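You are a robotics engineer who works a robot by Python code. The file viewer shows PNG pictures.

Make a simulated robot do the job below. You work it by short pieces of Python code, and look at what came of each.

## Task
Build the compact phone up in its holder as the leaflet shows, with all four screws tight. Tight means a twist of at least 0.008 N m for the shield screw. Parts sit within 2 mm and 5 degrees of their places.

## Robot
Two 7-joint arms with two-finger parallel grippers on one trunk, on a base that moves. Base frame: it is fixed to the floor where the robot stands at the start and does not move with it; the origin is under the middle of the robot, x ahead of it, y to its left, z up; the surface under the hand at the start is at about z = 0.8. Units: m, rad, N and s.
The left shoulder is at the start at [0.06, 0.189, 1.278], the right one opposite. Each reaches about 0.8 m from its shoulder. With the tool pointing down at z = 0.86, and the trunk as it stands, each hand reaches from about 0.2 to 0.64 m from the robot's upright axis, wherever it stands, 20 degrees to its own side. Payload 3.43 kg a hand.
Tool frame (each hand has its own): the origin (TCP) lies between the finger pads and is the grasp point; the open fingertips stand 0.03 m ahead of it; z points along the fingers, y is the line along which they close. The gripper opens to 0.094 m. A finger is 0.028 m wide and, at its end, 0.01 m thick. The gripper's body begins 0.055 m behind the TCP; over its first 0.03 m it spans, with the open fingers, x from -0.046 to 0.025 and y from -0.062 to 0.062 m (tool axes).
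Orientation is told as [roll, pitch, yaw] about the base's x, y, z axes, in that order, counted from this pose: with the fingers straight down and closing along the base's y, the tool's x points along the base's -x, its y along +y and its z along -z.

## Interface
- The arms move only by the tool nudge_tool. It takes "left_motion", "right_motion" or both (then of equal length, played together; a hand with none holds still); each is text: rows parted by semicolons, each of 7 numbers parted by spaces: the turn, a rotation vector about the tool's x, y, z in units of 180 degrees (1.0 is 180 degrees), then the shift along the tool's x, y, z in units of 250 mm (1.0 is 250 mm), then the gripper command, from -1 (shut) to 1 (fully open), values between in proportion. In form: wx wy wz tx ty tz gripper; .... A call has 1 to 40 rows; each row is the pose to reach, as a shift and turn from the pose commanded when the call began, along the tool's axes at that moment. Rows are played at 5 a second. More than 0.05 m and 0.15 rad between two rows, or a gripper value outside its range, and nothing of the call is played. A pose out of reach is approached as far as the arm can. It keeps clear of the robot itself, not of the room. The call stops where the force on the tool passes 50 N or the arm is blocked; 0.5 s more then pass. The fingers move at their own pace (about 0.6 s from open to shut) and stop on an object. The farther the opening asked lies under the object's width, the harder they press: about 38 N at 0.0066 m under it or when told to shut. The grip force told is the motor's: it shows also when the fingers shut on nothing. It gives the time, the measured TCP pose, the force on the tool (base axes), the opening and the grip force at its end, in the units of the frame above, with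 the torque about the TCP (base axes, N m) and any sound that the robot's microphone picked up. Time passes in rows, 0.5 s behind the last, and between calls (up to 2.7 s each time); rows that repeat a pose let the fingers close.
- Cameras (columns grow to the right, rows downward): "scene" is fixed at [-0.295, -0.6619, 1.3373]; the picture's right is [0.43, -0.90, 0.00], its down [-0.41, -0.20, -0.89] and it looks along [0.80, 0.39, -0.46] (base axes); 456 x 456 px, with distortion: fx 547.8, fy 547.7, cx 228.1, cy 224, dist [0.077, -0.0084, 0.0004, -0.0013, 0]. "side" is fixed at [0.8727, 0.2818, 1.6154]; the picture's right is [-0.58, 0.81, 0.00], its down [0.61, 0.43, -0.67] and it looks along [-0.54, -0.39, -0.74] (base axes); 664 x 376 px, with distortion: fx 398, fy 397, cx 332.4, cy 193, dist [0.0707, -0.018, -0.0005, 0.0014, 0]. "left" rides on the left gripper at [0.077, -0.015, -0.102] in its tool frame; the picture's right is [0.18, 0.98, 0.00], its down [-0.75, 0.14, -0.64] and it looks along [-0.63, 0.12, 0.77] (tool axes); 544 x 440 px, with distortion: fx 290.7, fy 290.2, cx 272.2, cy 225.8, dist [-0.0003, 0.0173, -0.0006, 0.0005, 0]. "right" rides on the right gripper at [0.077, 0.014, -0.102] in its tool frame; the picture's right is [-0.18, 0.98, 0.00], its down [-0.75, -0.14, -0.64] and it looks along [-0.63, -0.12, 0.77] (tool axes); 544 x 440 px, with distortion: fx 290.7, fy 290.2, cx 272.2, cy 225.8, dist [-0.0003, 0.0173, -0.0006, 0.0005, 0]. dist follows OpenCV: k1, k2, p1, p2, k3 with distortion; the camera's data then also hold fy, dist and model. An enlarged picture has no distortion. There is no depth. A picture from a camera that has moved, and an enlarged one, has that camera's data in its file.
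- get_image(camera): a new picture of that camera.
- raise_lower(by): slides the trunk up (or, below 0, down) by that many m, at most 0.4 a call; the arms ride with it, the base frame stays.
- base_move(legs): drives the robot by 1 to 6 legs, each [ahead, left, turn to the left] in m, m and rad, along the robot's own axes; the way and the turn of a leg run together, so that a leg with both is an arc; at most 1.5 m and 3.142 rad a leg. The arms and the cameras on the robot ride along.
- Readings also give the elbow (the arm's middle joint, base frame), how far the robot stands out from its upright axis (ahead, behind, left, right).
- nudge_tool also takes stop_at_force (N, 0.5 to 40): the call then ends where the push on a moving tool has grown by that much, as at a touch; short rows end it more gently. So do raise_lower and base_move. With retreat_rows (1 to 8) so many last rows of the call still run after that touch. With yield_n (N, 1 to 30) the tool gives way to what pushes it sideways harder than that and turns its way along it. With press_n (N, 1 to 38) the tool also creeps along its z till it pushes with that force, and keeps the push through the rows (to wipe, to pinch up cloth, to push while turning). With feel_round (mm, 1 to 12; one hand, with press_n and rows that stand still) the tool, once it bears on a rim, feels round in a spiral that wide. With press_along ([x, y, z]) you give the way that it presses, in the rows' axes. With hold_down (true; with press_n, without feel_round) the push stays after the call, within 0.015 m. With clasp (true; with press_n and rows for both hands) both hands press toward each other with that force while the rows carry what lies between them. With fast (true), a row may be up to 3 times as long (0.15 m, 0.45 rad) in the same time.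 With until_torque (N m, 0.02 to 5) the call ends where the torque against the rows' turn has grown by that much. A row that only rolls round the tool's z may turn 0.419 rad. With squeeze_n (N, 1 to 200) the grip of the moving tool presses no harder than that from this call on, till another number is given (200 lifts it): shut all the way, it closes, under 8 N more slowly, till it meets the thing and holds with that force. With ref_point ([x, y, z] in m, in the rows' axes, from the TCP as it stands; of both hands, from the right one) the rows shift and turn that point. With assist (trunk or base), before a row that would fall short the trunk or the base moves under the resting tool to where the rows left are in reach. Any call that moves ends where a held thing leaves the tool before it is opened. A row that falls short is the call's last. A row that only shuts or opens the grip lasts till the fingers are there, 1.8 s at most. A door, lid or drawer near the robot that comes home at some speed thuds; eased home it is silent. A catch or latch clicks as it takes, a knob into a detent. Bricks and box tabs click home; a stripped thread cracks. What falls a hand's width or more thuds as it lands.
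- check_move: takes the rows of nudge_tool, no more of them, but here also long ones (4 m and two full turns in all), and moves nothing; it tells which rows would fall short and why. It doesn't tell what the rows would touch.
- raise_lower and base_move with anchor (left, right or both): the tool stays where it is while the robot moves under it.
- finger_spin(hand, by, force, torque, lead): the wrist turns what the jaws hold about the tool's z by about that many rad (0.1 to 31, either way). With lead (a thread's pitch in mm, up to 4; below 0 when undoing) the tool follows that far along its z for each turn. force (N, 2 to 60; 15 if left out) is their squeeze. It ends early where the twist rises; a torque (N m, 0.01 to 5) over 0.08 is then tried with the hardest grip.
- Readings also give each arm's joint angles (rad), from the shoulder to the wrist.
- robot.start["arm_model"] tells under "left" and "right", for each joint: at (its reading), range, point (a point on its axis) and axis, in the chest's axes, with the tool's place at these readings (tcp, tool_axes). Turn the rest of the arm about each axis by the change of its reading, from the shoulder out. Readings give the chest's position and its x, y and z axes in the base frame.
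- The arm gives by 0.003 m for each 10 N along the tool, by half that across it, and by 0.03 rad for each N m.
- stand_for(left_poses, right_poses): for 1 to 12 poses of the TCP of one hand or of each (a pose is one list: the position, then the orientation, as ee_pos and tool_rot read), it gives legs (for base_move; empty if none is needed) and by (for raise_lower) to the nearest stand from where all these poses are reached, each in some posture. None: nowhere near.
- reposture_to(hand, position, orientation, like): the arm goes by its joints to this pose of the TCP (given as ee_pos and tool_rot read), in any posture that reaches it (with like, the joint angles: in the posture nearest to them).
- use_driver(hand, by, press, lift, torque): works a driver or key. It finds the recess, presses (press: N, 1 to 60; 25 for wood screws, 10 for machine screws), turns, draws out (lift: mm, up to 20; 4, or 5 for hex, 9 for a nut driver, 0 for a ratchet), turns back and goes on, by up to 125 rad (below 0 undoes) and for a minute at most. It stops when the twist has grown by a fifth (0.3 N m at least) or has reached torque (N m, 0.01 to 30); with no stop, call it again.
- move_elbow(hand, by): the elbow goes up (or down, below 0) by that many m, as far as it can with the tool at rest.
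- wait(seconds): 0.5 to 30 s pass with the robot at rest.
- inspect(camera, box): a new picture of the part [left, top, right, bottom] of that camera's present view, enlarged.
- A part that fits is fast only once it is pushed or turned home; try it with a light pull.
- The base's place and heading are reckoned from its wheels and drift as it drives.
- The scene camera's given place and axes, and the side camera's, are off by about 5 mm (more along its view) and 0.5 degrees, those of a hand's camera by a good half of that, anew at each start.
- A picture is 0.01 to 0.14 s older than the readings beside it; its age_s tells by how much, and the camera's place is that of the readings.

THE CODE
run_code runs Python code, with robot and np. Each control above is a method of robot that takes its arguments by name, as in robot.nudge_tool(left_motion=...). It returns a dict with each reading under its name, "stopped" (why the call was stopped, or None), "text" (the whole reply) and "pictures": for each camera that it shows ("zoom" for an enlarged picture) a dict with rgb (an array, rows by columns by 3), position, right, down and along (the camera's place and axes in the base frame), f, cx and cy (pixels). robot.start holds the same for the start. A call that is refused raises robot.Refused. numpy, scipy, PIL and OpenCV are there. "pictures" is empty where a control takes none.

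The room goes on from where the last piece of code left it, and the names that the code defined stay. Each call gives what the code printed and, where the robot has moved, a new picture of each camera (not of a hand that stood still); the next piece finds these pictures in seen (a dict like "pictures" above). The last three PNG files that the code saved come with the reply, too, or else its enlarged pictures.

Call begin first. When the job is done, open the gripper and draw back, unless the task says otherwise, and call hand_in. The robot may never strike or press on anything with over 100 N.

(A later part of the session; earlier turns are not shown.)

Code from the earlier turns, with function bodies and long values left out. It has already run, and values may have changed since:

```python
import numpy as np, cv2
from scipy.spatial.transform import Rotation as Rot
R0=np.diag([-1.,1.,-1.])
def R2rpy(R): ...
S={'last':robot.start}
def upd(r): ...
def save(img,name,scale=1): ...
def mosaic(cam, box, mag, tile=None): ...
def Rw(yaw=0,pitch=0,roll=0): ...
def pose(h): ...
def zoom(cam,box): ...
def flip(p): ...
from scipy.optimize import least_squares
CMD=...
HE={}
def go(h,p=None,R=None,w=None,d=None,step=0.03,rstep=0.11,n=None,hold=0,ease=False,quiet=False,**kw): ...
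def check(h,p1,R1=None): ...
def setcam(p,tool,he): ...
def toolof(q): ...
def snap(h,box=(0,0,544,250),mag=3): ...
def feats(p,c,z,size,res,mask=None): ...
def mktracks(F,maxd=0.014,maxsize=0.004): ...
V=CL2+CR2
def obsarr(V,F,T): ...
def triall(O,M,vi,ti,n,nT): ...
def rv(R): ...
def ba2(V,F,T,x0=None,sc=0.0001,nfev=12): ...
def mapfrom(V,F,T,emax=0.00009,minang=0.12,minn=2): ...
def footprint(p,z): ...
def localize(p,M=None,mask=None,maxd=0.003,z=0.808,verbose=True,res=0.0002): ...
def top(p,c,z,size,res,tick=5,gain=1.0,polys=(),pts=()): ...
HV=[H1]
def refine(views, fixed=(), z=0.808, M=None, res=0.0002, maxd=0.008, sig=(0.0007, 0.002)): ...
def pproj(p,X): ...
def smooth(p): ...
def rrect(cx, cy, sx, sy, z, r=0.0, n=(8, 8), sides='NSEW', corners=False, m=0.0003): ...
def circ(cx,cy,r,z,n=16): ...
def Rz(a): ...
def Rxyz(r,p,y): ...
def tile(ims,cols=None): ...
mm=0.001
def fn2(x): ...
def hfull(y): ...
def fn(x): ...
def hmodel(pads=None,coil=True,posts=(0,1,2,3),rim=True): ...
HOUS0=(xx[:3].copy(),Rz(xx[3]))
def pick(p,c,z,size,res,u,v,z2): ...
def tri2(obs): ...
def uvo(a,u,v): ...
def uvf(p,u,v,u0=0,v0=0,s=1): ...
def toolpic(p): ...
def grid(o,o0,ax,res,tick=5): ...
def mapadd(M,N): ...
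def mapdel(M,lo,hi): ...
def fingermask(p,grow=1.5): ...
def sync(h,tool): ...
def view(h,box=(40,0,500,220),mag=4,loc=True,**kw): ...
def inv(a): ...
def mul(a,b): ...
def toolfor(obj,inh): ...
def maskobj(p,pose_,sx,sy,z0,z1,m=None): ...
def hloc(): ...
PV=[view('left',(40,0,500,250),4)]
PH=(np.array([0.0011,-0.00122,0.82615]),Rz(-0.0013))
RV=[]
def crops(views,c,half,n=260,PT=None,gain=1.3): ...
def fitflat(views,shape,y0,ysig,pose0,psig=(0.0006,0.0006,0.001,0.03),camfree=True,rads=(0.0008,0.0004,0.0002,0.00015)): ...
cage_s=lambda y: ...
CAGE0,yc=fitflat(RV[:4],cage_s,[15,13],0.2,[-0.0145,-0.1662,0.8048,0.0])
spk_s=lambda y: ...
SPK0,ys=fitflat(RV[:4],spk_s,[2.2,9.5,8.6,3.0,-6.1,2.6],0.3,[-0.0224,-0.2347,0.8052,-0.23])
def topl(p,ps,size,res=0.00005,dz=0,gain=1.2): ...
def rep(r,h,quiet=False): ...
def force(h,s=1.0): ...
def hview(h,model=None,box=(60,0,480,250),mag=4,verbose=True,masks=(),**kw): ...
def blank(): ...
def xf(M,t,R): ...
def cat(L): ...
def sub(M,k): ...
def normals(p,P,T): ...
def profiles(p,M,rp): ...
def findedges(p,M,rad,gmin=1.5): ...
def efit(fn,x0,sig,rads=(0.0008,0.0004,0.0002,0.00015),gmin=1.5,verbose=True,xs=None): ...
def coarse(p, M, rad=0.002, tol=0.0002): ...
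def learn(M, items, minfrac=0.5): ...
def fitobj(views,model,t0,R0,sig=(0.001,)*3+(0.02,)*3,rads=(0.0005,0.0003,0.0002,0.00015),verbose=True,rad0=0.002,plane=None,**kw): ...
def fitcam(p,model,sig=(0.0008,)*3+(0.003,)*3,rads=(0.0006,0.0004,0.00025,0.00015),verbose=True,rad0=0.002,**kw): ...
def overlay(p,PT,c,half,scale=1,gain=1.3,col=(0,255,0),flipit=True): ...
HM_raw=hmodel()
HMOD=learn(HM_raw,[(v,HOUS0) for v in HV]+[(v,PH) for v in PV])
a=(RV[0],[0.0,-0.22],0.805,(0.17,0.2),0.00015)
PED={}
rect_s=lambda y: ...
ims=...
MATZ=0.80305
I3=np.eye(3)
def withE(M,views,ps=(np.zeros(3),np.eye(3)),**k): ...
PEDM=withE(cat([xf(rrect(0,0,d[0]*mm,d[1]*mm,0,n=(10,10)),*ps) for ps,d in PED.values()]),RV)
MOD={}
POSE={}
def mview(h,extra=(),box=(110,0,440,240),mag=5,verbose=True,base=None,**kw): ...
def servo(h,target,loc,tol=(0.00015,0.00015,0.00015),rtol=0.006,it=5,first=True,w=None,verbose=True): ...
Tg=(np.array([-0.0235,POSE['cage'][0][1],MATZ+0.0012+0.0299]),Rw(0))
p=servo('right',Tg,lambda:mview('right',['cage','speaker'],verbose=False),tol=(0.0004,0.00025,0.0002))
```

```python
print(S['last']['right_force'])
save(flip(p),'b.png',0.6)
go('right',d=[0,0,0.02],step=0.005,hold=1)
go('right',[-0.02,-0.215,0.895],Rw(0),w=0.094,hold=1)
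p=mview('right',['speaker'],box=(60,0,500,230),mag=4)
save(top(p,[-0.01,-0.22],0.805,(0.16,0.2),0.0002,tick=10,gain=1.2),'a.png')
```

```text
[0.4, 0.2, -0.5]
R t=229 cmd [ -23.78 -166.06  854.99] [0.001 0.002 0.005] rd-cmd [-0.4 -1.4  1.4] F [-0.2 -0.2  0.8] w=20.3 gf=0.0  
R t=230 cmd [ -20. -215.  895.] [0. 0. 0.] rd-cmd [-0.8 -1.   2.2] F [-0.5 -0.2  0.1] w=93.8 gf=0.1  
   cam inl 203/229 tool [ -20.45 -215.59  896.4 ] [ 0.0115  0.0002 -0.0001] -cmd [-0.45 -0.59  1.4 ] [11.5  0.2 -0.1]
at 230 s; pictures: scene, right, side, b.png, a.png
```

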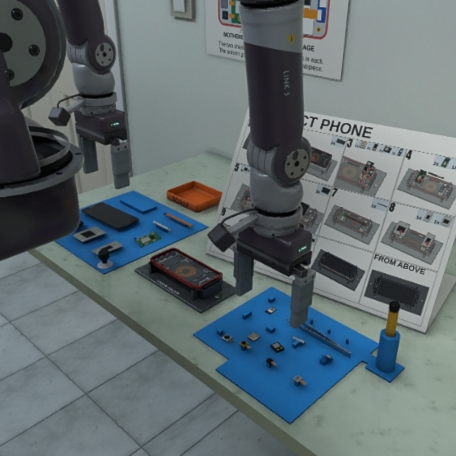

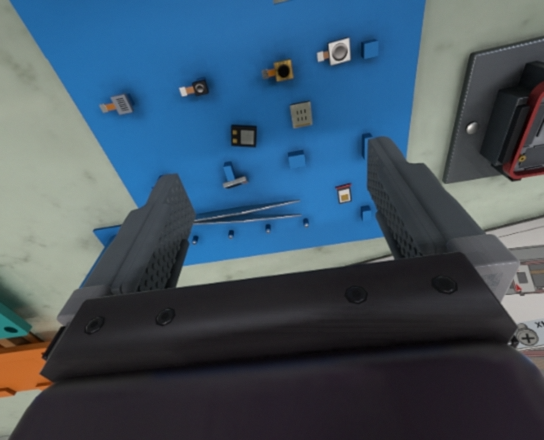

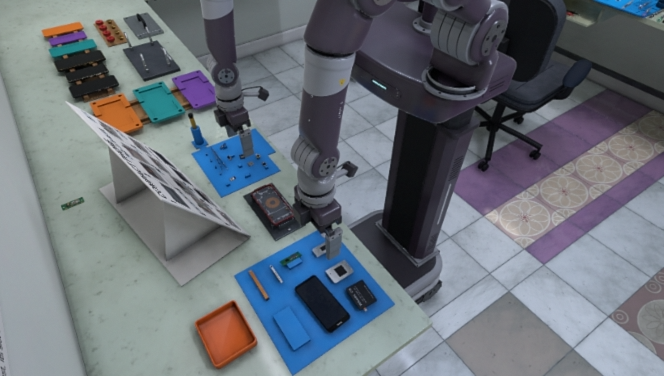

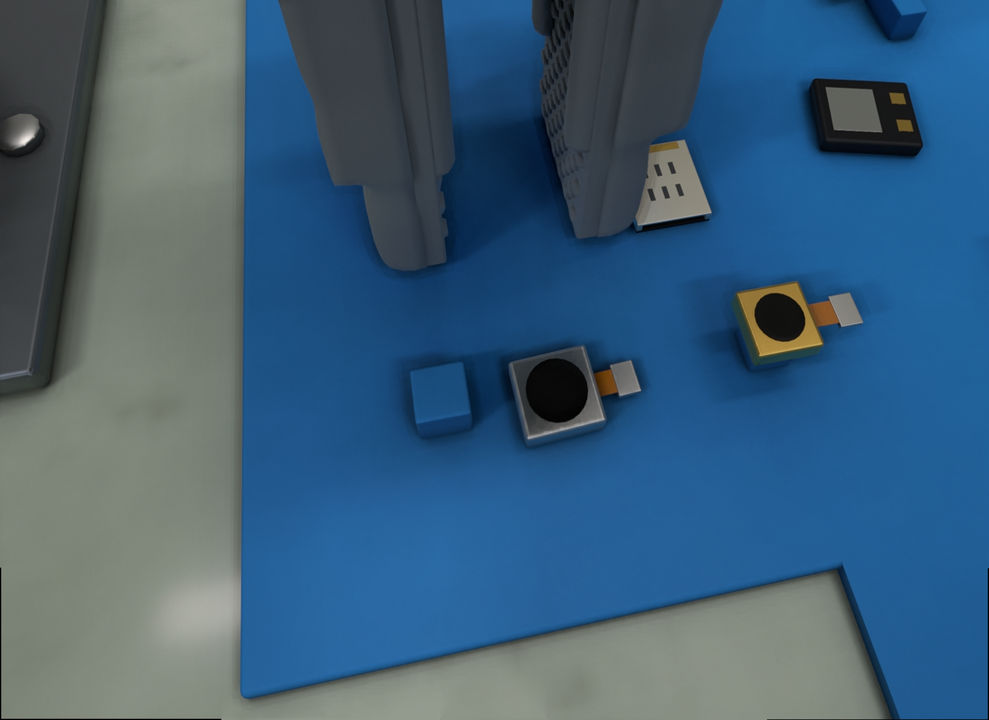

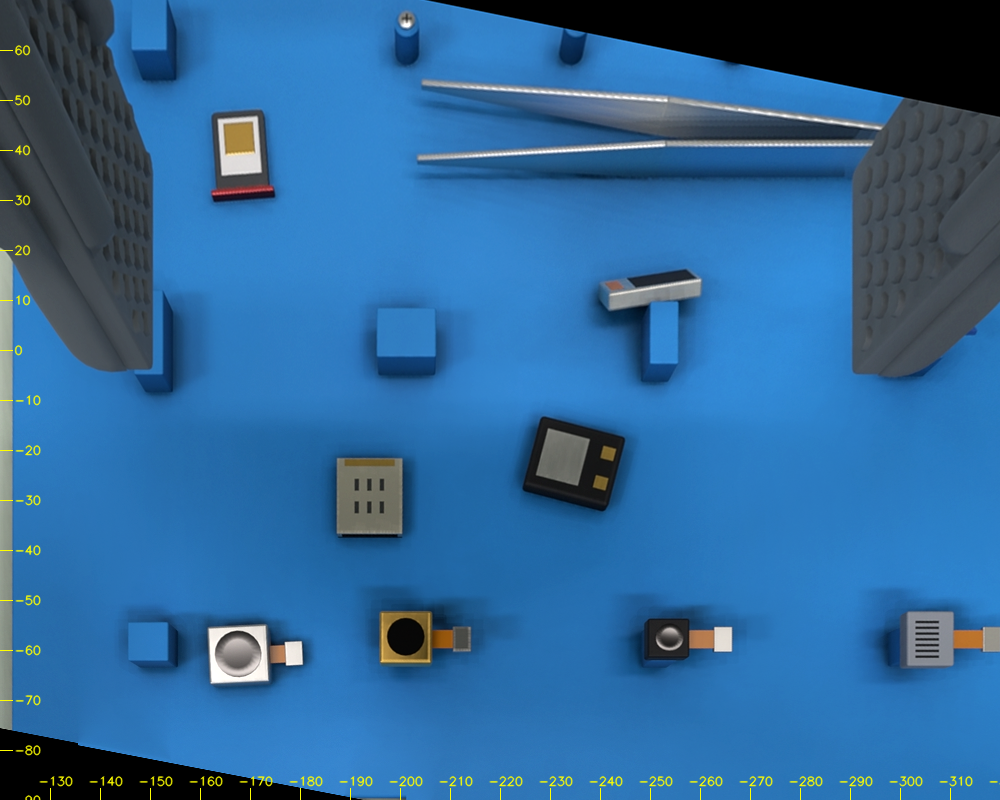

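```python
sync('right',p['tool'])
go('right',[0.0,-0.045,0.89],Rw(0),w=0.02,quiet=True)
go('right',[0.0,-0.045,0.868],Rw(0),hold=1,quiet=True)
def q1(tag=''):
    p=hview('right',box=(180,20,452,240),mag=2,verbose=False,rad0=0.0025); t,R=p['tool']
    print(tag,np.round((t-CMD['right'][0])*1000,2),np.round(rv(R@CMD['right'][1].T)*1000,1),'%d/%d'%(efit.inl,efit.n),'q',S['last']['right_joint angles'],S['last']['chest position'][2]); return p
q1('arrive')
for k in range(4): upd(robot.wait(seconds=1.0)); q1('wait')
for k in range(4):
    go('right',d=[0,0,0.005],quiet=True); go('right',d=[0,0,-0.005],n=3,hold=1,quiet=True); q1('updown')
for k in range(4): go('right',hold=2,quiet=True); q1('zero')
for d in [(0.3,0,0),(0.3,0,0),(0.3,0,0),(-0.3,0,0),(-0.3,0,0),(0,0.3,0),(0,0.3,0),(0,0.3,0),(0,-0.3,0),(0,-0.3,0),(0,0,-0.3),(0,0,-0.3),(0,0,-0.3),(0,0,0.3),(0,0,0.3)]:
    go('right',d=np.array(d)*mm,hold=2,quiet=True); q1(str(d))
blank()
```

```text
arrive [-0.5   0.12 -1.68] [-5.2 -4.9 -4.7] 297/583 q [-0.372, 0.876, 0.78, 1.262, -0.016, 0.222, 0.398] 1.274
wait [-0.14  0.18 -1.74] [-4.9 -4.6 -4.6] 305/586 q [-0.372, 0.874, 0.78, 1.262, -0.016, 0.222, 0.398] 1.274
wait [-0.16  0.17 -1.71] [-5.  -4.7 -4.5] 299/587 q [-0.372, 0.874, 0.78, 1.262, -0.016, 0.222, 0.398] 1.274
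wait [-0.14  0.18 -1.71] [-4.9 -4.5 -4.6] 302/586 q [-0.372, 0.874, 0.78, 1.262, -0.016, 0.222, 0.398] 1.274
wait [-0.14  0.18 -1.7 ] [-4.9 -4.6 -4.6] 302/586 q [-0.372, 0.874, 0.78, 1.262, -0.016, 0.222, 0.398] 1.274
updown [ 0.17 -0.34 -1.54] [-4.9 -4.5 -4.4] 311/591 q [-0.37, 0.874, 0.778, 1.262, -0.016, 0.223, 0.396] 1.274
updown [-0.52  0.4  -2.02] [-5.1 -5.1 -4.5] 308/585 q [-0.374, 0.876, 0.78, 1.262, -0.016, 0.222, 0.398] 1.274
updown [ 0.07 -0.3  -1.65] [-4.9 -4.3 -4.5] 304/590 q [-0.372, 0.874, 0.778, 1.262, -0.016, 0.222, 0.396] 1.274
updown [ 0.28 -0.57 -1.93] [-4.7 -4.7 -4.5] 306/594 q [-0.37, 0.876, 0.778, 1.262, -0.016, 0.222, 0.396] 1.274
zero [ 0.26 -0.54 -1.74] [-4.5 -4.9 -4.3] 316/596 q [-0.37, 0.876, 0.778, 1.262, -0.016, 0.222, 0.396] 1.274
zero [ 0.24 -0.54 -1.75] [-4.6 -5.1 -4.3] 309/596 q [-0.37, 0.876, 0.778, 1.262, -0.016, 0.222, 0.396] 1.274
zero [ 0.24 -0.54 -1.73] [-4.6 -4.8 -4.3] 317/596 q [-0.37, 0.876, 0.778, 1.262, -0.016, 0.222, 0.396] 1.274
zero [ 0.23 -0.54 -1.75] [-4.7 -4.9 -4.4] 316/596 q [-0.37, 0.876, 0.778, 1.262, -0.016, 0.222, 0.396] 1.274
(0.3, 0, 0) [-0.07 -0.54 -1.75] [-4.7 -5.  -4.4] 315/596 q [-0.37, 0.876, 0.778, 1.262, -0.016, 0.222, 0.396] 1.274
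(0.3, 0, 0) [ 0.57 -0.09 -1.57] [-4.3 -4.1 -4.2] 324/587 q [-0.37, 0.878, 0.777, 1.26, -0.016, 0.225, 0.396] 1.274
(0.3, 0, 0) [ 0.24 -0.09 -1.55] [-4.6 -4.6 -4.5] 311/587 q [-0.37, 0.878, 0.777, 1.26, -0.016, 0.225, 0.396] 1.274
(-0.3, 0, 0) [ 0.55 -0.07 -1.54] [-4.7 -4.6 -4.5] 316/587 q [-0.37, 0.878, 0.777, 1.26, -0.016, 0.225, 0.396] 1.274
(-0.3, 0, 0) [ 0.31  0.41 -1.34] [-5.  -4.9 -4.5] 319/595 q [-0.372, 0.876, 0.777, 1.26, -0.016, 0.225, 0.398] 1.274
(0, 0.3, 0) [ 0.33  0.09 -1.35] [-4.9 -4.9 -4.5] 318/594 q [-0.372, 0.876, 0.777, 1.26, -0.016, 0.225, 0.398] 1.274
(0, 0.3, 0) [ 0.3  -0.2  -1.36] [-5.  -5.  -4.6] 317/594 q [-0.372, 0.876, 0.777, 1.26, -0.016, 0.225, 0.398] 1.274
(0, 0.3, 0) [-0.21  0.02 -1.19] [-5.  -5.  -4.5] 321/602 q [-0.374, 0.874, 0.778, 1.262, -0.016, 0.223, 0.4] 1.274
(0, -0.3, 0) [-0.17  0.28 -1.22] [-4.9 -4.7 -4.6] 329/601 q [-0.374, 0.874, 0.778, 1.262, -0.016, 0.223, 0.4] 1.274
(0, -0.3, 0) [ 0.13  0.19 -1.51] [-4.6 -4.8 -4.4] 331/594 q [-0.372, 0.876, 0.777, 1.26, -0.016, 0.223, 0.398] 1.274
(0, 0, -0.3) [ 0.05  0.18 -1.22] [-4.8 -4.5 -4.5] 328/593 q [-0.372, 0.876, 0.778, 1.26, -0.016, 0.223, 0.398] 1.274
(0, 0, -0.3) [ 0.24 -0.06 -1.76] [-4.8 -4.7 -4.6] 308/585 q [-0.372, 0.88, 0.777, 1.258, -0.016, 0.223, 0.396] 1.274
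(0, 0, -0.3) [ 0.25 -0.05 -1.44] [-4.8 -4.6 -4.5] 318/584 q [-0.372, 0.88, 0.777, 1.258, -0.016, 0.223, 0.398] 1.274
(0, 0, 0.3) [ 0.25 -0.04 -1.73] [-4.9 -4.6 -4.5] 319/586 q [-0.372, 0.88, 0.777, 1.258, -0.016, 0.223, 0.396] 1.274
(0, 0, 0.3) [ 0.23 -0.06 -2.04] [-4.9 -4.6 -4.5] 311/585 q [-0.372, 0.88, 0.777, 1.258, -0.016, 0.223, 0.398] 1.274
at 256 s; pictures: scene, right, side, z.png
```

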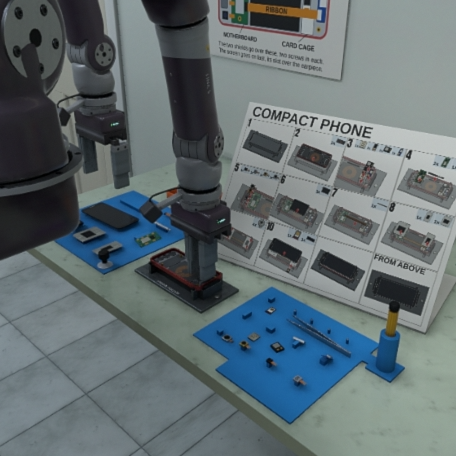

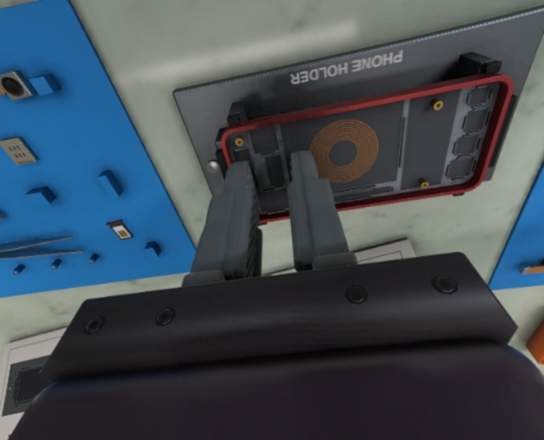

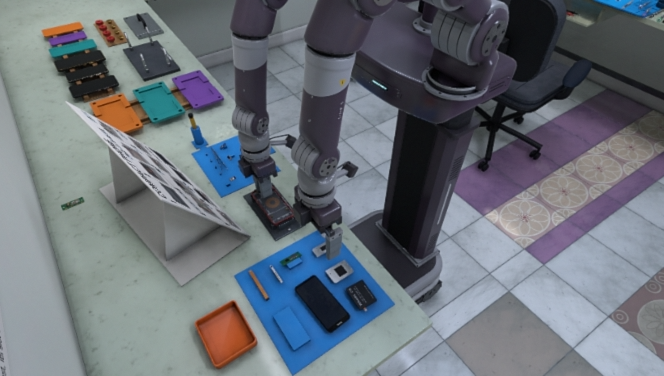

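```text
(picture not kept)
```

```python
def snap(h,box=(0,0,544,250),mag=3):
    m=mosaic(h,list(box),mag); m['rd']=pose(h); m['cmd']=CMD[h]; m['w']=S['last'][h+'_gripper_width']
    return setcam(m,(CMD[h][0],m['rd'][1]),HE[h])
SIGM=(0.0008,)*3+(0.0004,)*3
def mview(h,extra=(),box=(110,0,440,240),mag=4,verbose=True,base=None,**kw):
    p=snap(h,box,mag); p['mask']=fingermask(p,1.0)
    return fitcam(p,cat([PEDM if base is None else base]+[xf(MOD[n],*POSE[n]) for n in extra]),sig=SIGM,verbose=verbose,**kw)
def shiftcmd(h,d): CMD[h]=(CMD[h][0]+d,CMD[h][1])
def servo(h,target,loc,tol=(0.00015,0.00015,0.00015),rtol=0.005,it=12,first=True,w=None,verbose=True,gain=0.55,errf=None):
    # errf(p) may give the error (position, turn) of a held part instead
    hist=[]
    for k in range(it+1):
        if k>0 or first: go(h,*target,step=0.008,hold=2,quiet=True,w=w)
        p=loc(); t,R=p['tool']
        e,er=(t-target[0],rv(R@target[1].T)) if errf is None else errf(p)
        hist.append(np.round(e*1000,2))
        if p.get('q_fit',1)<0.4: print('   POOR FIT',hist); p['ok']=False; return p
        p['ok']=bool(np.all(np.abs(e)<tol) and np.abs(er).max()<rtol)
        if p['ok'] or k==it: break
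        g=np.where(np.abs(e)>0.0009,0.85,gain)
        CMD[h]=(CMD[h][0]+g*e,Rot.from_rotvec(er*(0.8 if np.abs(er).max()>0.7*rtol else 0)).as_matrix()@CMD[h][1])
    if verbose: print('   servo',p['ok'],'n=%d'%len(hist),'first',hist[0],'last',hist[-1],'turn',np.round(er*1000,1),'fit %.2f'%p.get('q_fit',1))
    return p
def locate(n,p,guess=None,rad0=0.003,flat=True,**kw):
    g=POSE[n] if guess is None else guess
    sig=(0.002,0.002,0.00003,0.0002,0.0002,0.05) if flat else (0.001,0.001,0.001,0.05,0.05,0.05)
    return fitobj(p,MOD[n],*g,sig=sig,rad0=rad0,**kw)
p=hview('right'); sync('right',p['tool'])
go('right',d=[0,0,0.02],quiet=True)
go('right',[-0.0255,-0.194,0.87],Rw(0),w=0.019,quiet=True,hold=1)
p=mview('right',['speaker'])
POSE['cage']=locate('cage',p,(np.array([-0.0295,-0.1939,0.80593]),I3))
print(efit.inl,efit.n)
save(overlay(p,cat([PEDM,xf(MOD['cage'],*POSE['cage'])]),POSE['cage'][0],0.03,1.2),'a.png')
```

```text
cam inl 538/688 tool [  0.58 -44.88 865.52] [-0.0031 -0.0036 -0.0038] -cmd [ 0.28 -0.18 -2.18] [-3.1 -3.6 -3.8]
   cam inl 140/166 tool [ -25.13 -194.29  870.31] [-0.0002  0.0008  0.0052] -cmd [ 0.37 -0.29  0.31] [-0.2  0.8  5.2]
   obj inl 64/82 [ -29.44 -193.86  805.95] rpy [-0.     -0.     -0.0018] sd [0.02 0.01 0.03 0.2  0.2  1.42]
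64 82
at 259 s; pictures: scene, right, side, a.png
```

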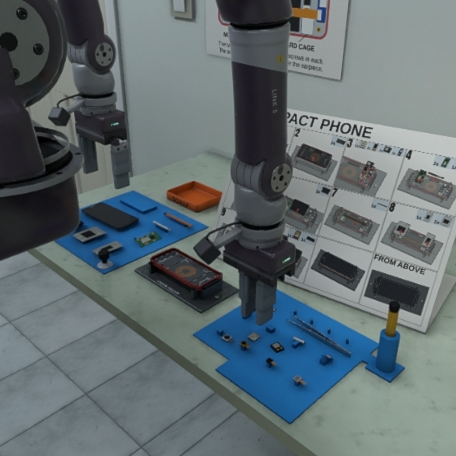

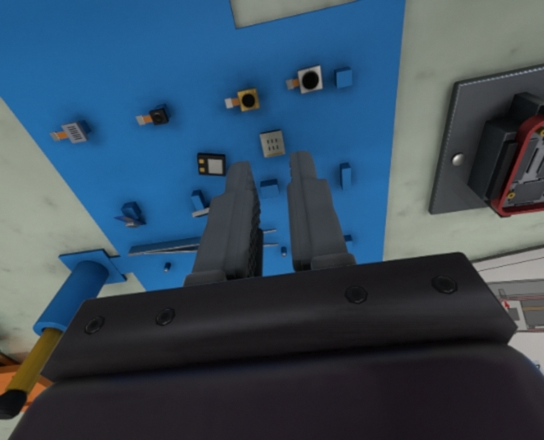

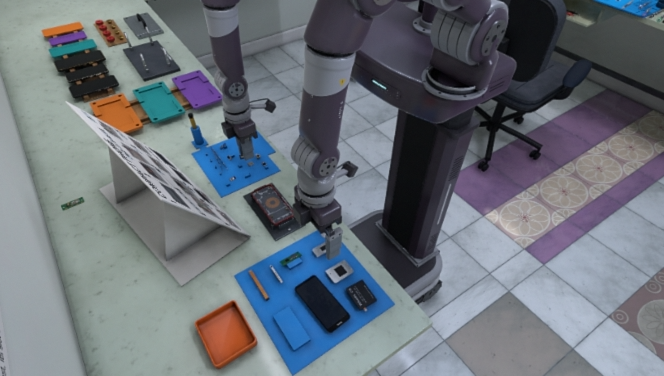

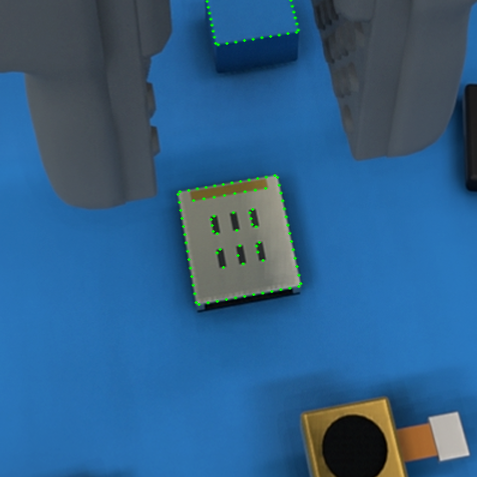

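```python
a=(RV[0],[0.0,-0.22],0.805,(0.17,0.2),0.00015)
sync('right',p['tool'])
RV2=[RV[0],RV[1],RV[2],RV[3],V[14],V[18],V[13]]
def triuv(name,obs): print(name,tri2(obs))
# connector centres and lens centres picked in the crops above (240 px crops of half-size 14 mm)
def cropuv(v,c,half,n,u,vv):
    uv,dep=pproj(v,np.array([c],float)); hp=half*v['f']/dep[0]; s=n/(2*hp)
    return (v,uv[0,0]-hp+(n-1-u)/s,uv[0,1]-hp+(n-1-vv)/s)
cs=[[-0.061,-0.170,0.806],[-0.06,-0.204,0.813],[-0.06,-0.254,0.813],[-0.06,-0.304,0.813]]
vv=[RV[1],RV[2],RV[3],V[14],V[18]]
def T3_(k,pts): return tri2([cropuv(vv[i],cs[k],0.014,240,u-240*i,v-240*k) for i,(u,v) in pts.items()])
print('silver lens',T3_(0,{0:(100,120),1:(355,98),2:(611,140)}),'conn',T3_(0,{0:(195,102),1:(365,187),2:(567,43)}))
print('gold lens',T3_(1,{0:(94,352),1:(360,328),2:(608,374)}),'conn',T3_(1,{0:(185,341),1:(365,423),2:(572,296)}))
print('front lens',T3_(2,{0:(97,593),1:(360,567),2:(605,609)}),'conn',T3_(2,{0:(183,581),1:(365,675),2:(575,543)}))
print('ear',[np.round(pick(*a,1235,959,z)*1000,2) for z in (0.813,0.814,0.815)])
```

```text
silver lens (array([ -61.12, -167.73,  806.99]), [0.00029, 0.0001, 0.00024]) conn (array([ -60.65, -178.77,  805.48]), [4e-05, 6e-05, 0.0001])
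gold lens (array([ -59.45, -201.27,  815.36]), [2e-05, 0.00011, 0.00011]) conn (array([ -59.49, -211.94,  813.23]), [2e-05, 7e-05, 5e-05])
front lens (array([ -59.48, -251.16,  815.11]), [6e-05, 9e-05, 6e-05]) conn (array([ -59.47, -261.89,  813.51]), [8e-05, 0.0001, 4e-05])
ear [array([ -59.57, -301.15,  813.  ]), array([ -59.66, -300.64,  814.  ]), array([ -59.75, -300.13,  815.  ])]
at 259 s; pictures: none, as the robot has not moved
```

```python
def cam_s(y): # body top sx,sy ; lens r, dz ; plug cy,sx,sy,dz ; flex width, dz
    L=[rrect(0,0,y[0],y[1],0,r=0.0005,n=(8,8)),circ(0,0,y[2],y[3],20),rrect(0,y[4],y[5],y[6],y[7],n=(5,4))]
    return cat(L)
CAMD={}
for n,y0,ps in [('silver',[11.2,11.7,4.6,0.05,-11,4.8,3.3,-1.6],[-0.0611,-0.1677,0.8071,0.035]),('gold',[9.7,9.7,3.7,0.05,-10.7,4.8,3.3,-2.0],[-0.05945,-0.20125,0.8153,0]),('front',[7.2,7.7,2.6,0.05,-10.7,4.8,3.3,-1.6],[-0.05948,-0.2512,0.8151,0])]:
    print(n,end=' '); POSE[n],CAMD[n]=fitflat(RV2,cam_s,y0,0.2,ps,psig=(0.0003,0.0003,0.0005,0.02),rads=(0.0005,0.0003,0.0002,0.00015))
    MOD[n]=withE(cam_s(CAMD[n]*mm),RV2,POSE[n])
save(tile([im for n in ('silver','gold','front') for im in crops([RV[1],RV[2],RV[3],p],POSE[n][0]+[0,-0.003,0],0.012,330,xf(MOD[n],*POSE[n]))],4),'a.png')
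```

```text
silver    efit vis 432 found 432 inl 333 med 0.026
pose [ -61.19 -167.96  807.11] 0.051 dims [ 10.99  11.48   4.52   0.34 -10.8    4.78   3.42  -1.82] sdz 0.09
gold    efit vis 490 found 487 inl 339 med 0.032
pose [ -59.43 -201.15  814.98] -0.0 dims [  9.47   9.47   3.5    0.4  -10.77   4.73   3.42  -1.62] sdz 0.09
front    efit vis 472 found 469 inl 370 med 0.022
pose [ -59.49 -251.13  815.06] -0.0028 dims [  7.06   7.57   2.6    0.04 -10.75   4.73   3.39  -1.64] sdz 0.09
at 259 s; pictures: a.png
```

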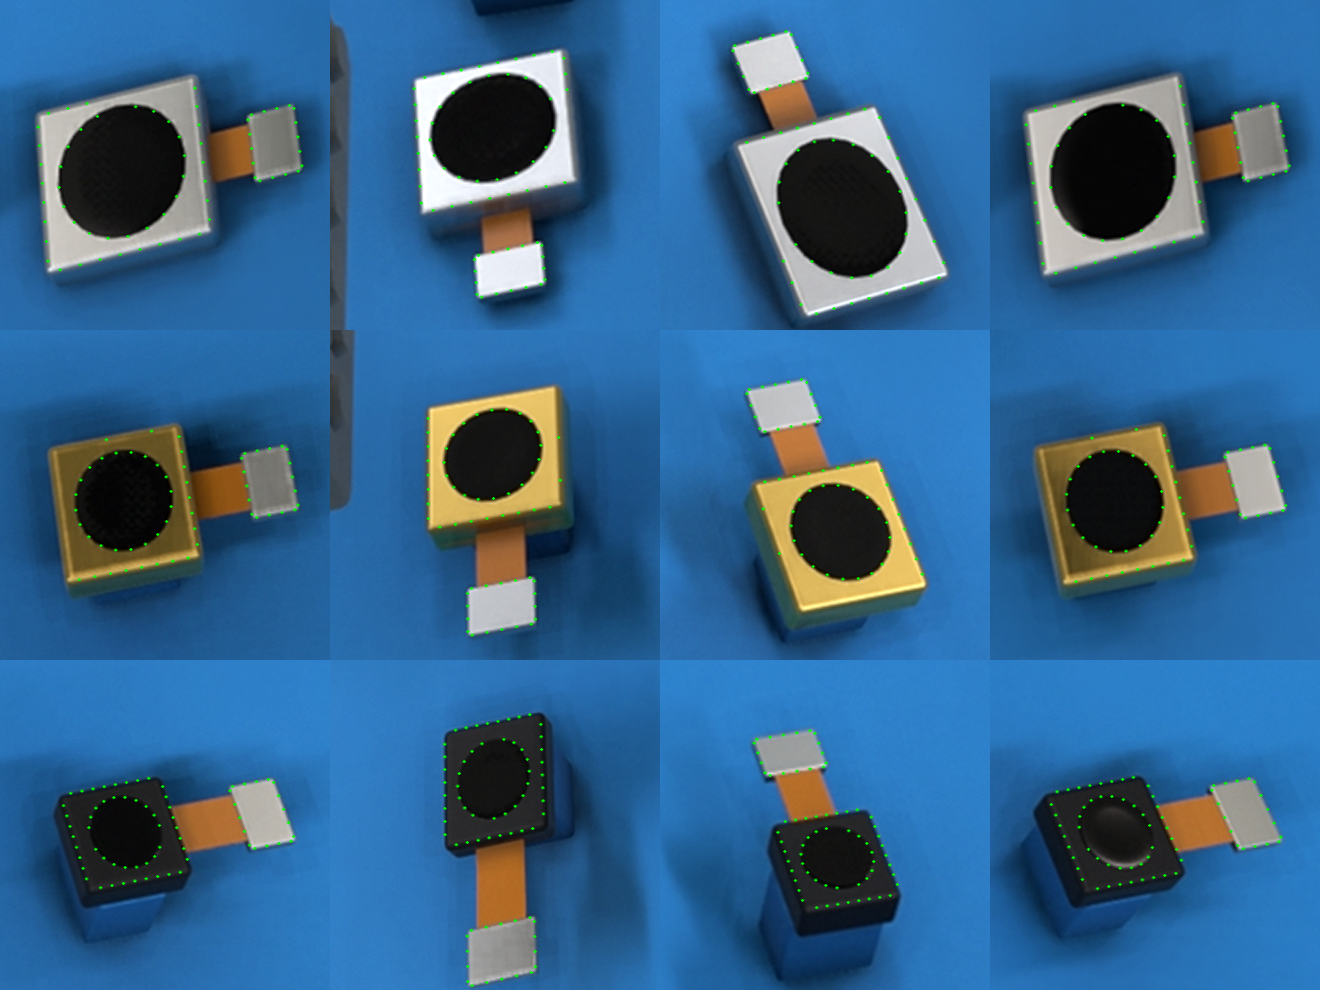

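```python
TIP={'right':0.0299,'left':0.0299}
LM=['speaker','silver','gold','front']
def rloc(extra=(),**k): return mview('right',list(LM)+list(extra),box=(130,20,400,215),verbose=False,**k)
Tg=(np.array([-0.0255,POSE['cage'][0][1],MATZ+0.0012+TIP['right']]),Rw(0))
p=servo('right',(Tg[0]+[0,0,0.005],Tg[1]),rloc,tol=(0.0005,)*3,it=3)
c=locate('cage',p); assert efit.inl>30 and np.linalg.norm(c[0]-POSE['cage'][0])<0.0005
p=servo('right',Tg,lambda:rloc(['cage']),tol=(0.0005,0.0003,0.0002))
c=locate('cage',p); assert efit.inl>30
pre=mul(inv(p['tool']),c); print('before',np.round(pre[0]*1000,2))
go('right',w=0.0,n=1,hold=5,squeeze_n=5)
p=rloc(); c2=locate('cage',p,flat=False); print('gripped',np.round(mul(inv(p['tool']),c2)[0]*1000,2))
go('right',d=[0,0,0.005],n=3,hold=2)
p=rloc(); c3=locate('cage',p,(c2[0]+[0,0,0.005],c2[1]),flat=False); INH=mul(inv(p['tool']),c3); print('lifted',np.round(INH[0]*1000,2))
save(overlay(p,xf(MOD['cage'],*c3),c3[0],0.022,1.5),'a.png')
```

```text
servo False n=4 first [ 0.11 -0.16 -0.22] last [-0.4   0.58 -0.62] turn [-0.1  6.7 -2.4] fit 0.74
   obj inl 44/82 [ -29.45 -193.84  805.97] rpy [-0.     -0.     -0.0052] sd [0.02 0.01 0.03 0.2  0.2  2.04]
   servo True n=2 first [-0.17 -0.13 -0.35] last [-0.21 -0.08 -0.01] turn [ 0.4 -2.1 -1.9] fit 0.72
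   obj inl 51/82 [ -29.45 -193.85  805.97] rpy [-0.     -0.     -0.0042] sd [0.02 0.01 0.03 0.2  0.2  1.79]
before [ 3.8   0.08 28.16]
R t=266 cmd [ -25.5  -193.86  834.15] [0. 0. 0.] rd-cmd [ 0.2  1.  -0.8] F [-0.1  0.1 -0.1] w=12.6 gf=12.3  
   obj inl 33/42 [ -30.01 -193.33  806.64] rpy [-0.0609 -0.0243  0.0007] sd [ 0.26  0.05  0.46 11.24  7.12  4.75]
gripped [ 4.05  0.24 26.73]
R t=267 cmd [ -25.5  -193.86  839.15] [0. 0. 0.] rd-cmd [ 0.5 -0.1  0.7] F [0.1 0.2 0.1] w=12.6 gf=13.1  
   obj inl 31/42 [ -29.68 -194.02  812.56] rpy [-0.0638 -0.0236 -0.0005] sd [ 0.25  0.05  0.45 11.07  7.06  4.8 ]
lifted [ 4.1   0.25 26.65]
at 267 s; pictures: scene, right, side, a.png
```

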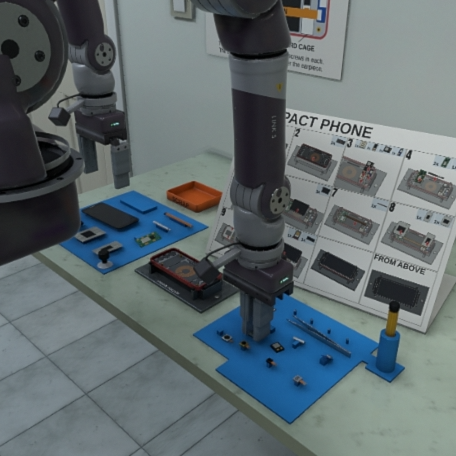

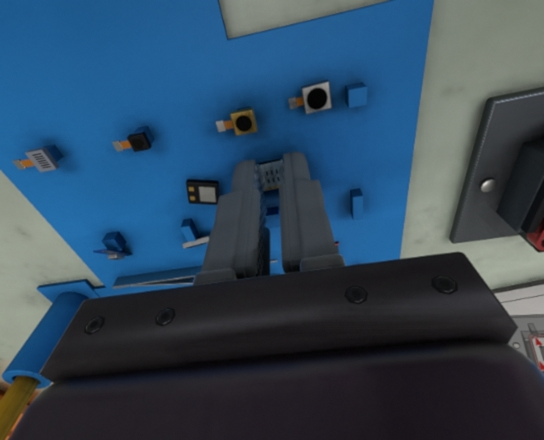

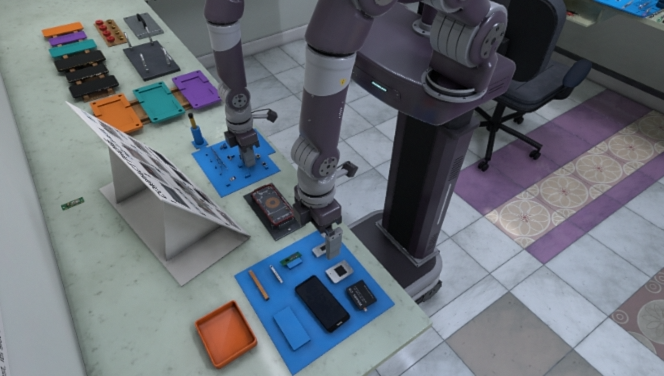

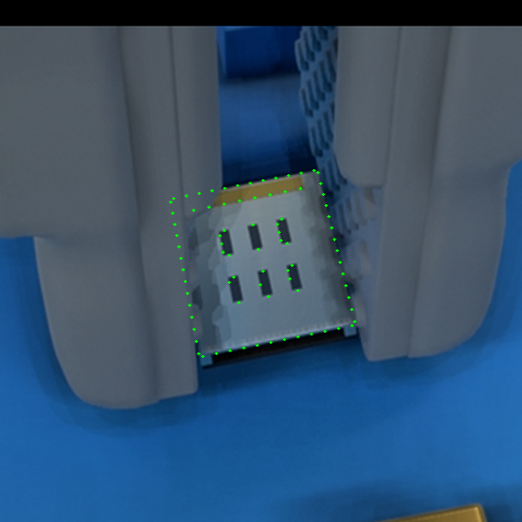

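```python
def inhand(n,p,inh,sig=(0.001,0.0003,0.00008,0.003,0.01,0.02),rad0=0.001,verbose=True,**kw):
    q=toolpic(p); q['mask']=fingermask(p,-0.3); q['sm']=smooth(p)
    o=fitobj(q,MOD[n],*inh,sig=sig,rad0=rad0,verbose=False,**kw)
    if verbose: print('   in hand',np.round(o[0]*1000,2),np.round(rv(o[1]@inh[1].T)*1000,1),'%d/%d'%(efit.inl,efit.n))
    return o
def settle(s=1.5): return upd(robot.wait(seconds=s))
INH=(np.array([0.00366,0.00015,0.02742]),R0.T)
for k in range(3):
    settle(); p=rloc(); INH=inhand('cage',p,INH); c=mul(p['tool'],INH); print(np.round(c[0]*1000,2),np.round(Rot.from_matrix(c[1]).as_euler('xyz'),4))
go('right',w=0.0175,n=1,hold=3)
p=rloc(); print(np.round(p['tool'][0]*1000,2)); c4=locate('cage',p,(np.r_[c[0][:2],0.80595],I3)); print('shift',np.round((c4[0]-c[0])*1000,2))
save(overlay(p,xf(MOD['cage'],*c4),c4[0],0.022,1.5),'a.png')
```

```text
in hand [ 3.68  0.16 27.39] [  1.3 -26.7 -18.4] 34/51
[ -29.35 -194.07  811.72] [-0.0023 -0.0265  0.016 ]
   in hand [ 3.69  0.14 27.38] [  1.4  -9.  -10.6] 34/51
[ -29.35 -194.1   811.73] [-0.004  -0.0354  0.0267]
   in hand [ 3.68  0.15 27.38] [ 1.1 -0.8  0.7] 33/50
[ -29.35 -194.08  811.75] [-0.0051 -0.0362  0.0262]
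R t=273 cmd [ -25.5  -193.86  839.15] [0. 0. 0.] rd-cmd [ 0.6  0.8 -1.4] F [ 0.   0.1 -0.1] w=17.6 gf=0.1  
[ -25.48 -193.49  839.29]
   obj inl 41/77 [ -29.82 -193.69  805.97] rpy [-0.     -0.     -0.0045] sd [0.02 0.01 0.03 0.2  0.2  2.05]
shift [-0.47  0.4  -5.78]
at 273 s; pictures: scene, right, side, a.png
```

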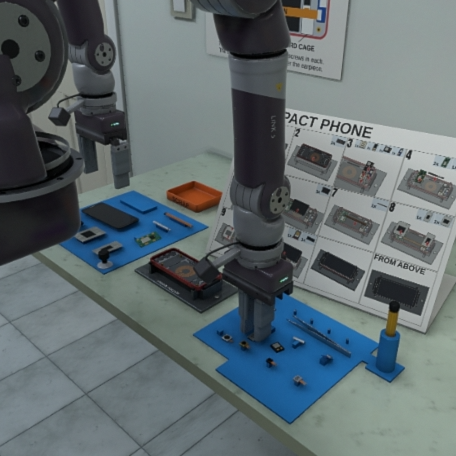

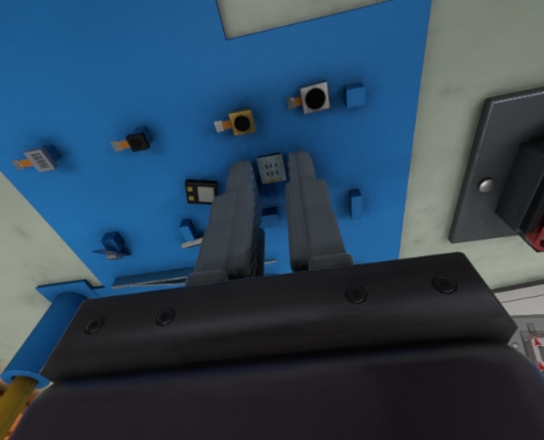

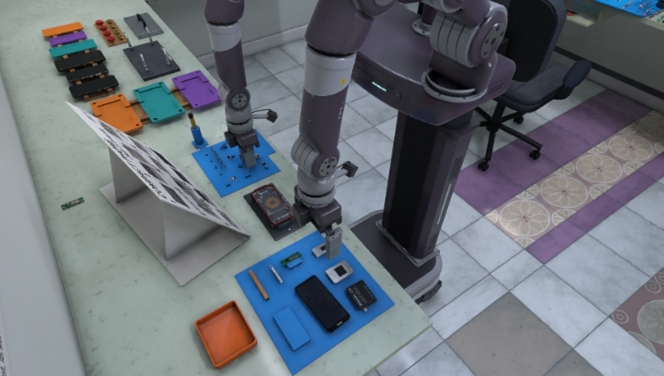

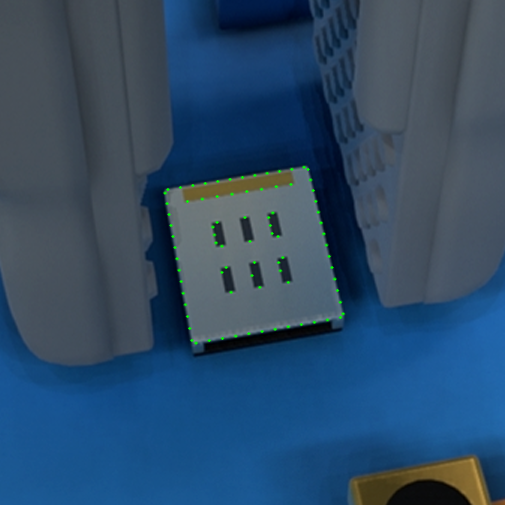

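```python
POSE['cage']=c4
def E_(M,e): return M[0],M[1],np.tile(np.array(e,float)/np.linalg.norm(e),(len(M[0]),1))
cage_raw=cat([rrect(0,0,15.05*mm,13.03*mm,0,n=(14,14),sides='NS',m=0.001),rrect(6.65*mm,0,1.3*mm,10*mm,0,n=(2,10),sides='S')]+[rrect(a*2.25*mm,b*2.5*mm,2.4*mm,0.85*mm,0,n=(5,2),m=0.00033) for a in (-1,1) for b in (-1,0,1)])
def fn(x):
    y=x[:8]*mm
    M=cat([rrect(6.65*mm+y[4],0,1.3*mm,10*mm,0,n=(2,10),sides='S')]+[rrect(a*y[0]+y[5],b*y[1],y[2],y[3],y[6],n=(5,2),m=0.00033) for a in (-1,1) for b in (-1,0,1)]); fn.M=M
    return [(v,xf(M,*ps)) for v,ps in items]
items=[(v,fitobj(v,MOD['cage'],*CAGE0,sig=(0.0003,0.0003,0.00003,0.0002,0.0002,0.01),rad0=0,verbose=False)) for v in RV[:4]]
x=efit(fn,[2.25,2.5,2.4,0.85,0,0,0,0],0.1,rads=(0.0002,0.00015)); print(x); fn(x)
inner=learn(fn.M,items,0.3)
MOD['cage']=cat([inner,learn(rrect(0,0,15.05*mm,13.03*mm,0,n=(14,12)),items)]); MOD['cage_in']=cat([inner,rrect(0,0,15.05*mm,13.03*mm,0,n=(14,12),sides='NS',m=0.0015)]); print(len(inner[0]))
def close6(h):
    p=snap(h,(225,135,316,208),6) if h=='right' else snap(h,(215,135,306,208),6); return p
def trial(hgt,wclose,dx=0.004,wopen=0.0175):
    c=POSE['cage']; Tg=(np.array([c[0][0]+dx,c[0][1],MATZ+0.0013+TIP['right']]),Rw(0))
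    def L(): settle(); return rloc(['cage'])
    p=servo('right',Tg,L,tol=(0.0006,0.0004,0.0003),it=5,verbose=False); t0=p['tool'][0]
    go('right',w=wclose,n=1,hold=2,quiet=True,squeeze_n=200); r=settle()
    p=rloc(); c1=fitobj(p,MOD['cage_in'],*c,sig=(0.001,0.001,0.00003,0.0002,0.0002,0.02),rad0=0.001,verbose=False); i1=mul(inv(p['tool']),c1)
    print('closing: tool moved',np.round((p['tool'][0]-t0)*1000,2),'part moved',np.round((c1[0]-c[0])*1000,2),'in hand',np.round(i1[0]*1000,2),'w,gf',r['right_gripper_width'],r['right_gripper_force'])
    go('right',d=[0,0,hgt],n=3,quiet=True); settle(2)
    p=rloc(); i2=inhand('cage_in',close6('right'),(i1[0],R0.T)); c2=mul(p['tool'],i2); t1=p['tool'][0]
    go('right',w=wopen,n=1,quiet=True); p=rloc(); t2=p['tool'][0]; settle(); p=rloc()
    c3=locate('cage',p,(np.r_[c2[0][:2],0.80595],I3),verbose=False); POSE['cage']=c3
    print('  opening: tool moved',np.round((t2-t1)*1000,2),np.round((p['tool'][0]-t1)*1000,2),'PART shift',np.round((c3[0]-c2[0])*1000,2),'yaw',np.round(rv(c3[1]@p['tool'][1].T@R0)[2]*1000,1),efit.inl)
for k in range(4): trial(0.005,0.012)
blank()
```

```text
efit vis 376 found 376 inl 352 med 0.017
[ 2.2476  2.498   2.3291  0.8061 -0.044  -0.0407  0.1414  0.    ]
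94
closing: tool moved [ 0.37  0.   -0.57] part moved [0.77 0.37 0.02] in hand [ 3.32  0.21 27.97] w,gf 0.0129 4.6
   in hand [ 3.38  0.25 27.91] [  2.5 -24.   -5. ] 109/117
  opening: tool moved [-0.27  0.09  0.31] [-0.01  0.11  0.39] PART shift [-0.41 -0.18 -4.83] yaw -4.4 103
closing: tool moved [0.32 0.04 0.42] part moved [0.64 0.1  0.02] in hand [ 3.4   0.12 28.64] w,gf 0.013 3.8
   in hand [ 3.47  0.17 28.57] [ -0.6 -26.6  -0. ] 114/117
  opening: tool moved [-0.51  0.03  0.23] [-0.5   0.03  0.2 ] PART shift [-0.37  0.05 -4.95] yaw -6.8 103
closing: tool moved [-0.56  0.02  0.17] part moved [-0.09  0.1   0.02] in hand [ 3.43  0.15 28.37] w,gf 0.0126 3.8
   in hand [ 3.5   0.2  28.31] [ -0.2 -26.9  -0.5] 113/116
  opening: tool moved [-0.52  0.02  0.2 ] [-0.48  0.01  0.14] PART shift [-0.45  0.01 -5.1 ] yaw -7.2 104
closing: tool moved [0.02 0.59 0.19] part moved [0.64 0.71 0.02] in hand [ 3.11  0.15 28.58] w,gf 0.0129 4.1
   in hand [ 3.17  0.19 28.51] [  1.2 -26.2  -2.6] 110/117
  opening: tool moved [ 0.38  0.12 -0.58] [ 0.34  0.04 -0.6 ] PART shift [-0.24  0.12 -4.74] yaw -7.5 107
at 323 s; pictures: scene, side, z.png
```

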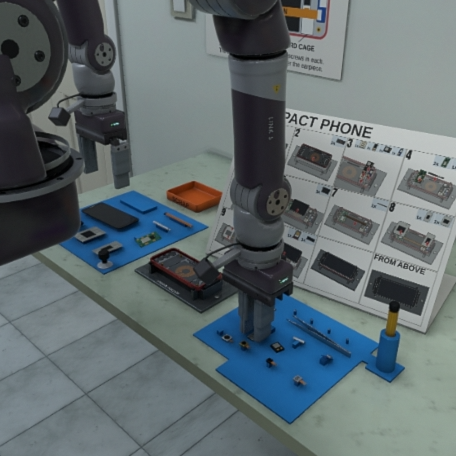

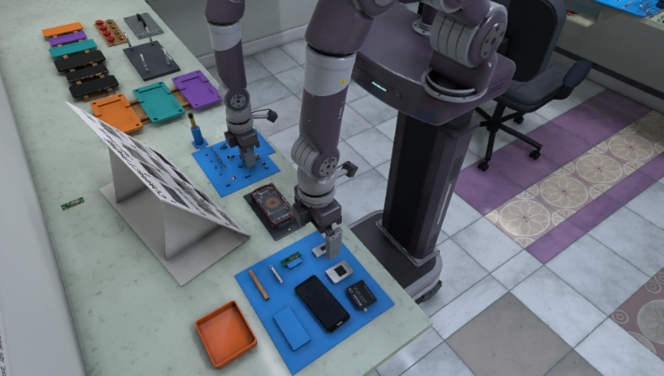

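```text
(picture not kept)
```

```python
c=POSE['cage']; Tg=(np.array([c[0][0]+0.004,c[0][1],MATZ+0.0013+TIP['right']]),Rw(0))
def L(): settle(); return rloc(['cage'])
p=servo('right',Tg,L,tol=(0.0006,0.0004,0.0003),it=5); print('pre',np.round(mul(inv(p['tool']),c)[0]*1000,2))
go('right',w=0.012,n=1,hold=2,quiet=True); settle()
p=rloc(); c1=fitobj(p,MOD['cage_in'],*c,sig=(0.001,0.001,0.00003,0.0002,0.0002,0.02),rad0=0.001,verbose=False); i1=mul(inv(p['tool']),c1); print('flat assumption',np.round(i1[0]*1000,2))
go('right',d=[0,0,0.03],step=0.008,quiet=True)
go('right',[-0.03,-0.12,0.93],Rw(np.pi/2),quiet=True); settle()
pr=close6('right'); i2=inhand('cage_in',pr,(i1[0],R0.T),sig=(0.001,0.0005,0.001,0.003,0.05,0.02))
RL=Rw(-np.pi/2,-0.87)
print(check('left',[-0.03,0.03,0.93],RL))
```

```text
servo True n=2 first [ 0.03 -0.45  0.29] last [-0.15  0.31 -0.22] turn [ 1.6 -0.7  3.7] fit 0.75
pre [ 3.87 -0.34 28.05]
flat assumption [ 3.77  0.17 28.24]
   in hand [ 4.17  0.27 27.59] [-1.2 -4.8  2.1] 101/117
every row is in reach
at 337 s; pictures: scene, right, side, 1790_zoom.png, 1791_zoom.png, 1792_zoom.png
```

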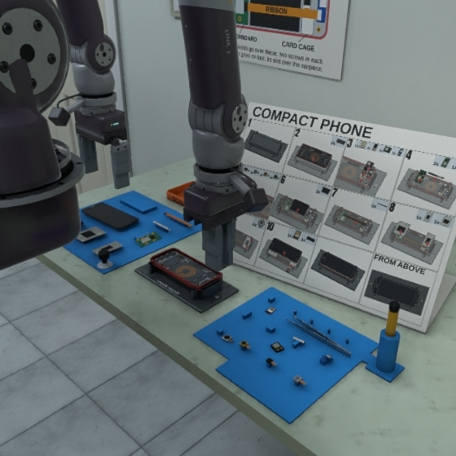

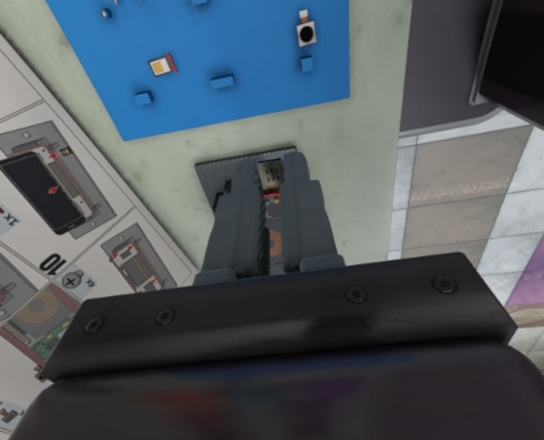

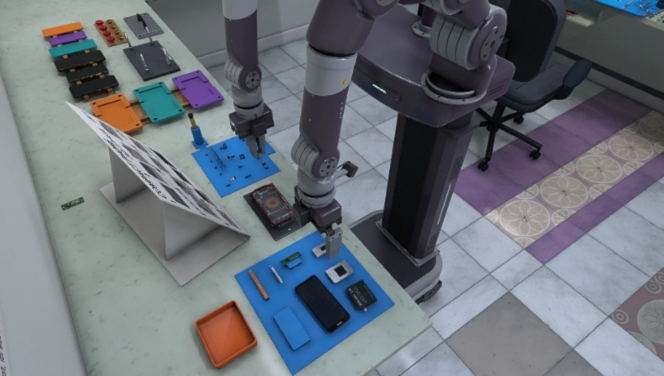

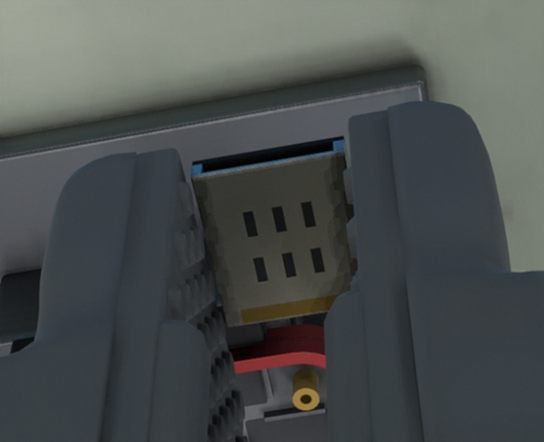

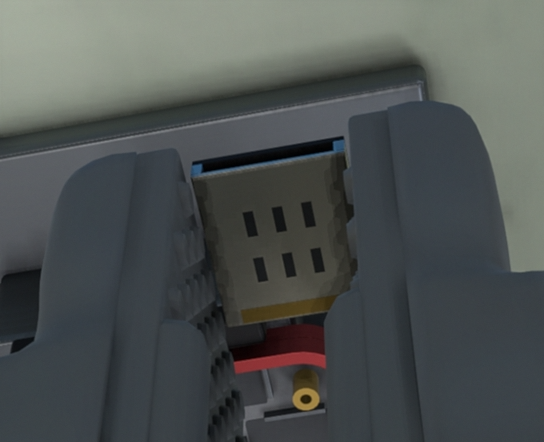

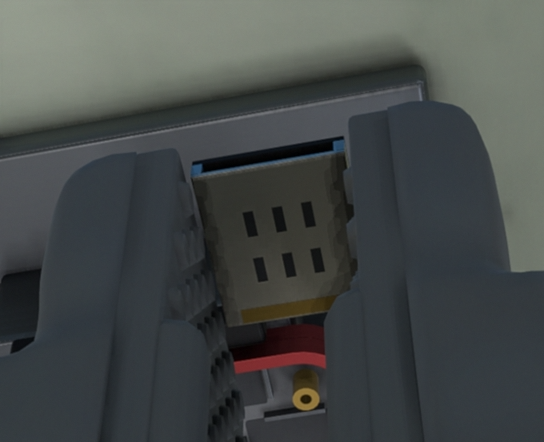

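```python
def close6(h,c=None,half=None):
    if c is None: box=(225,135,316,208) if h=='right' else (212,138,303,211)
    else:
        pc,Mc=HE[h]; d=(np.array(c)-pc)@Mc; u=272.2+290.7*d[0]/d[2]; v=225.8+290.2*d[1]/d[2]; box=(u-45,v-36,u+46,v+37)
    m=zoom(h,box); m['rd']=pose(h); m['cmd']=CMD[h]; m['w']=S['last'][h+'_gripper_width']
    return setcam(m,(CMD[h][0],m['rd'][1]),HE[h])
def lookat(h,X):
    t,R=CMD[h]; return close6(h,R.T@(np.array(X)-t))
go('left',[-0.03,0.10,0.95],Rw(-np.pi/2),quiet=True)
go('left',[-0.04,-0.02,0.925],RL,quiet=True); settle(); print(S['last']['left_joint angles'])
X=mul(CMD['right'],i2)[0]; pl=lookat('left',X); print(pl['position'],X)
save(flip(pl),'a.png',2)
```

```text
[-0.192, 0.513, 1.45, 0.922, 1.531, 0.85, -2.805]
[-0.0505  0.1015  0.9308] [-0.0303 -0.1242  0.9024]
at 344 s; pictures: scene, left, side, a.png
```

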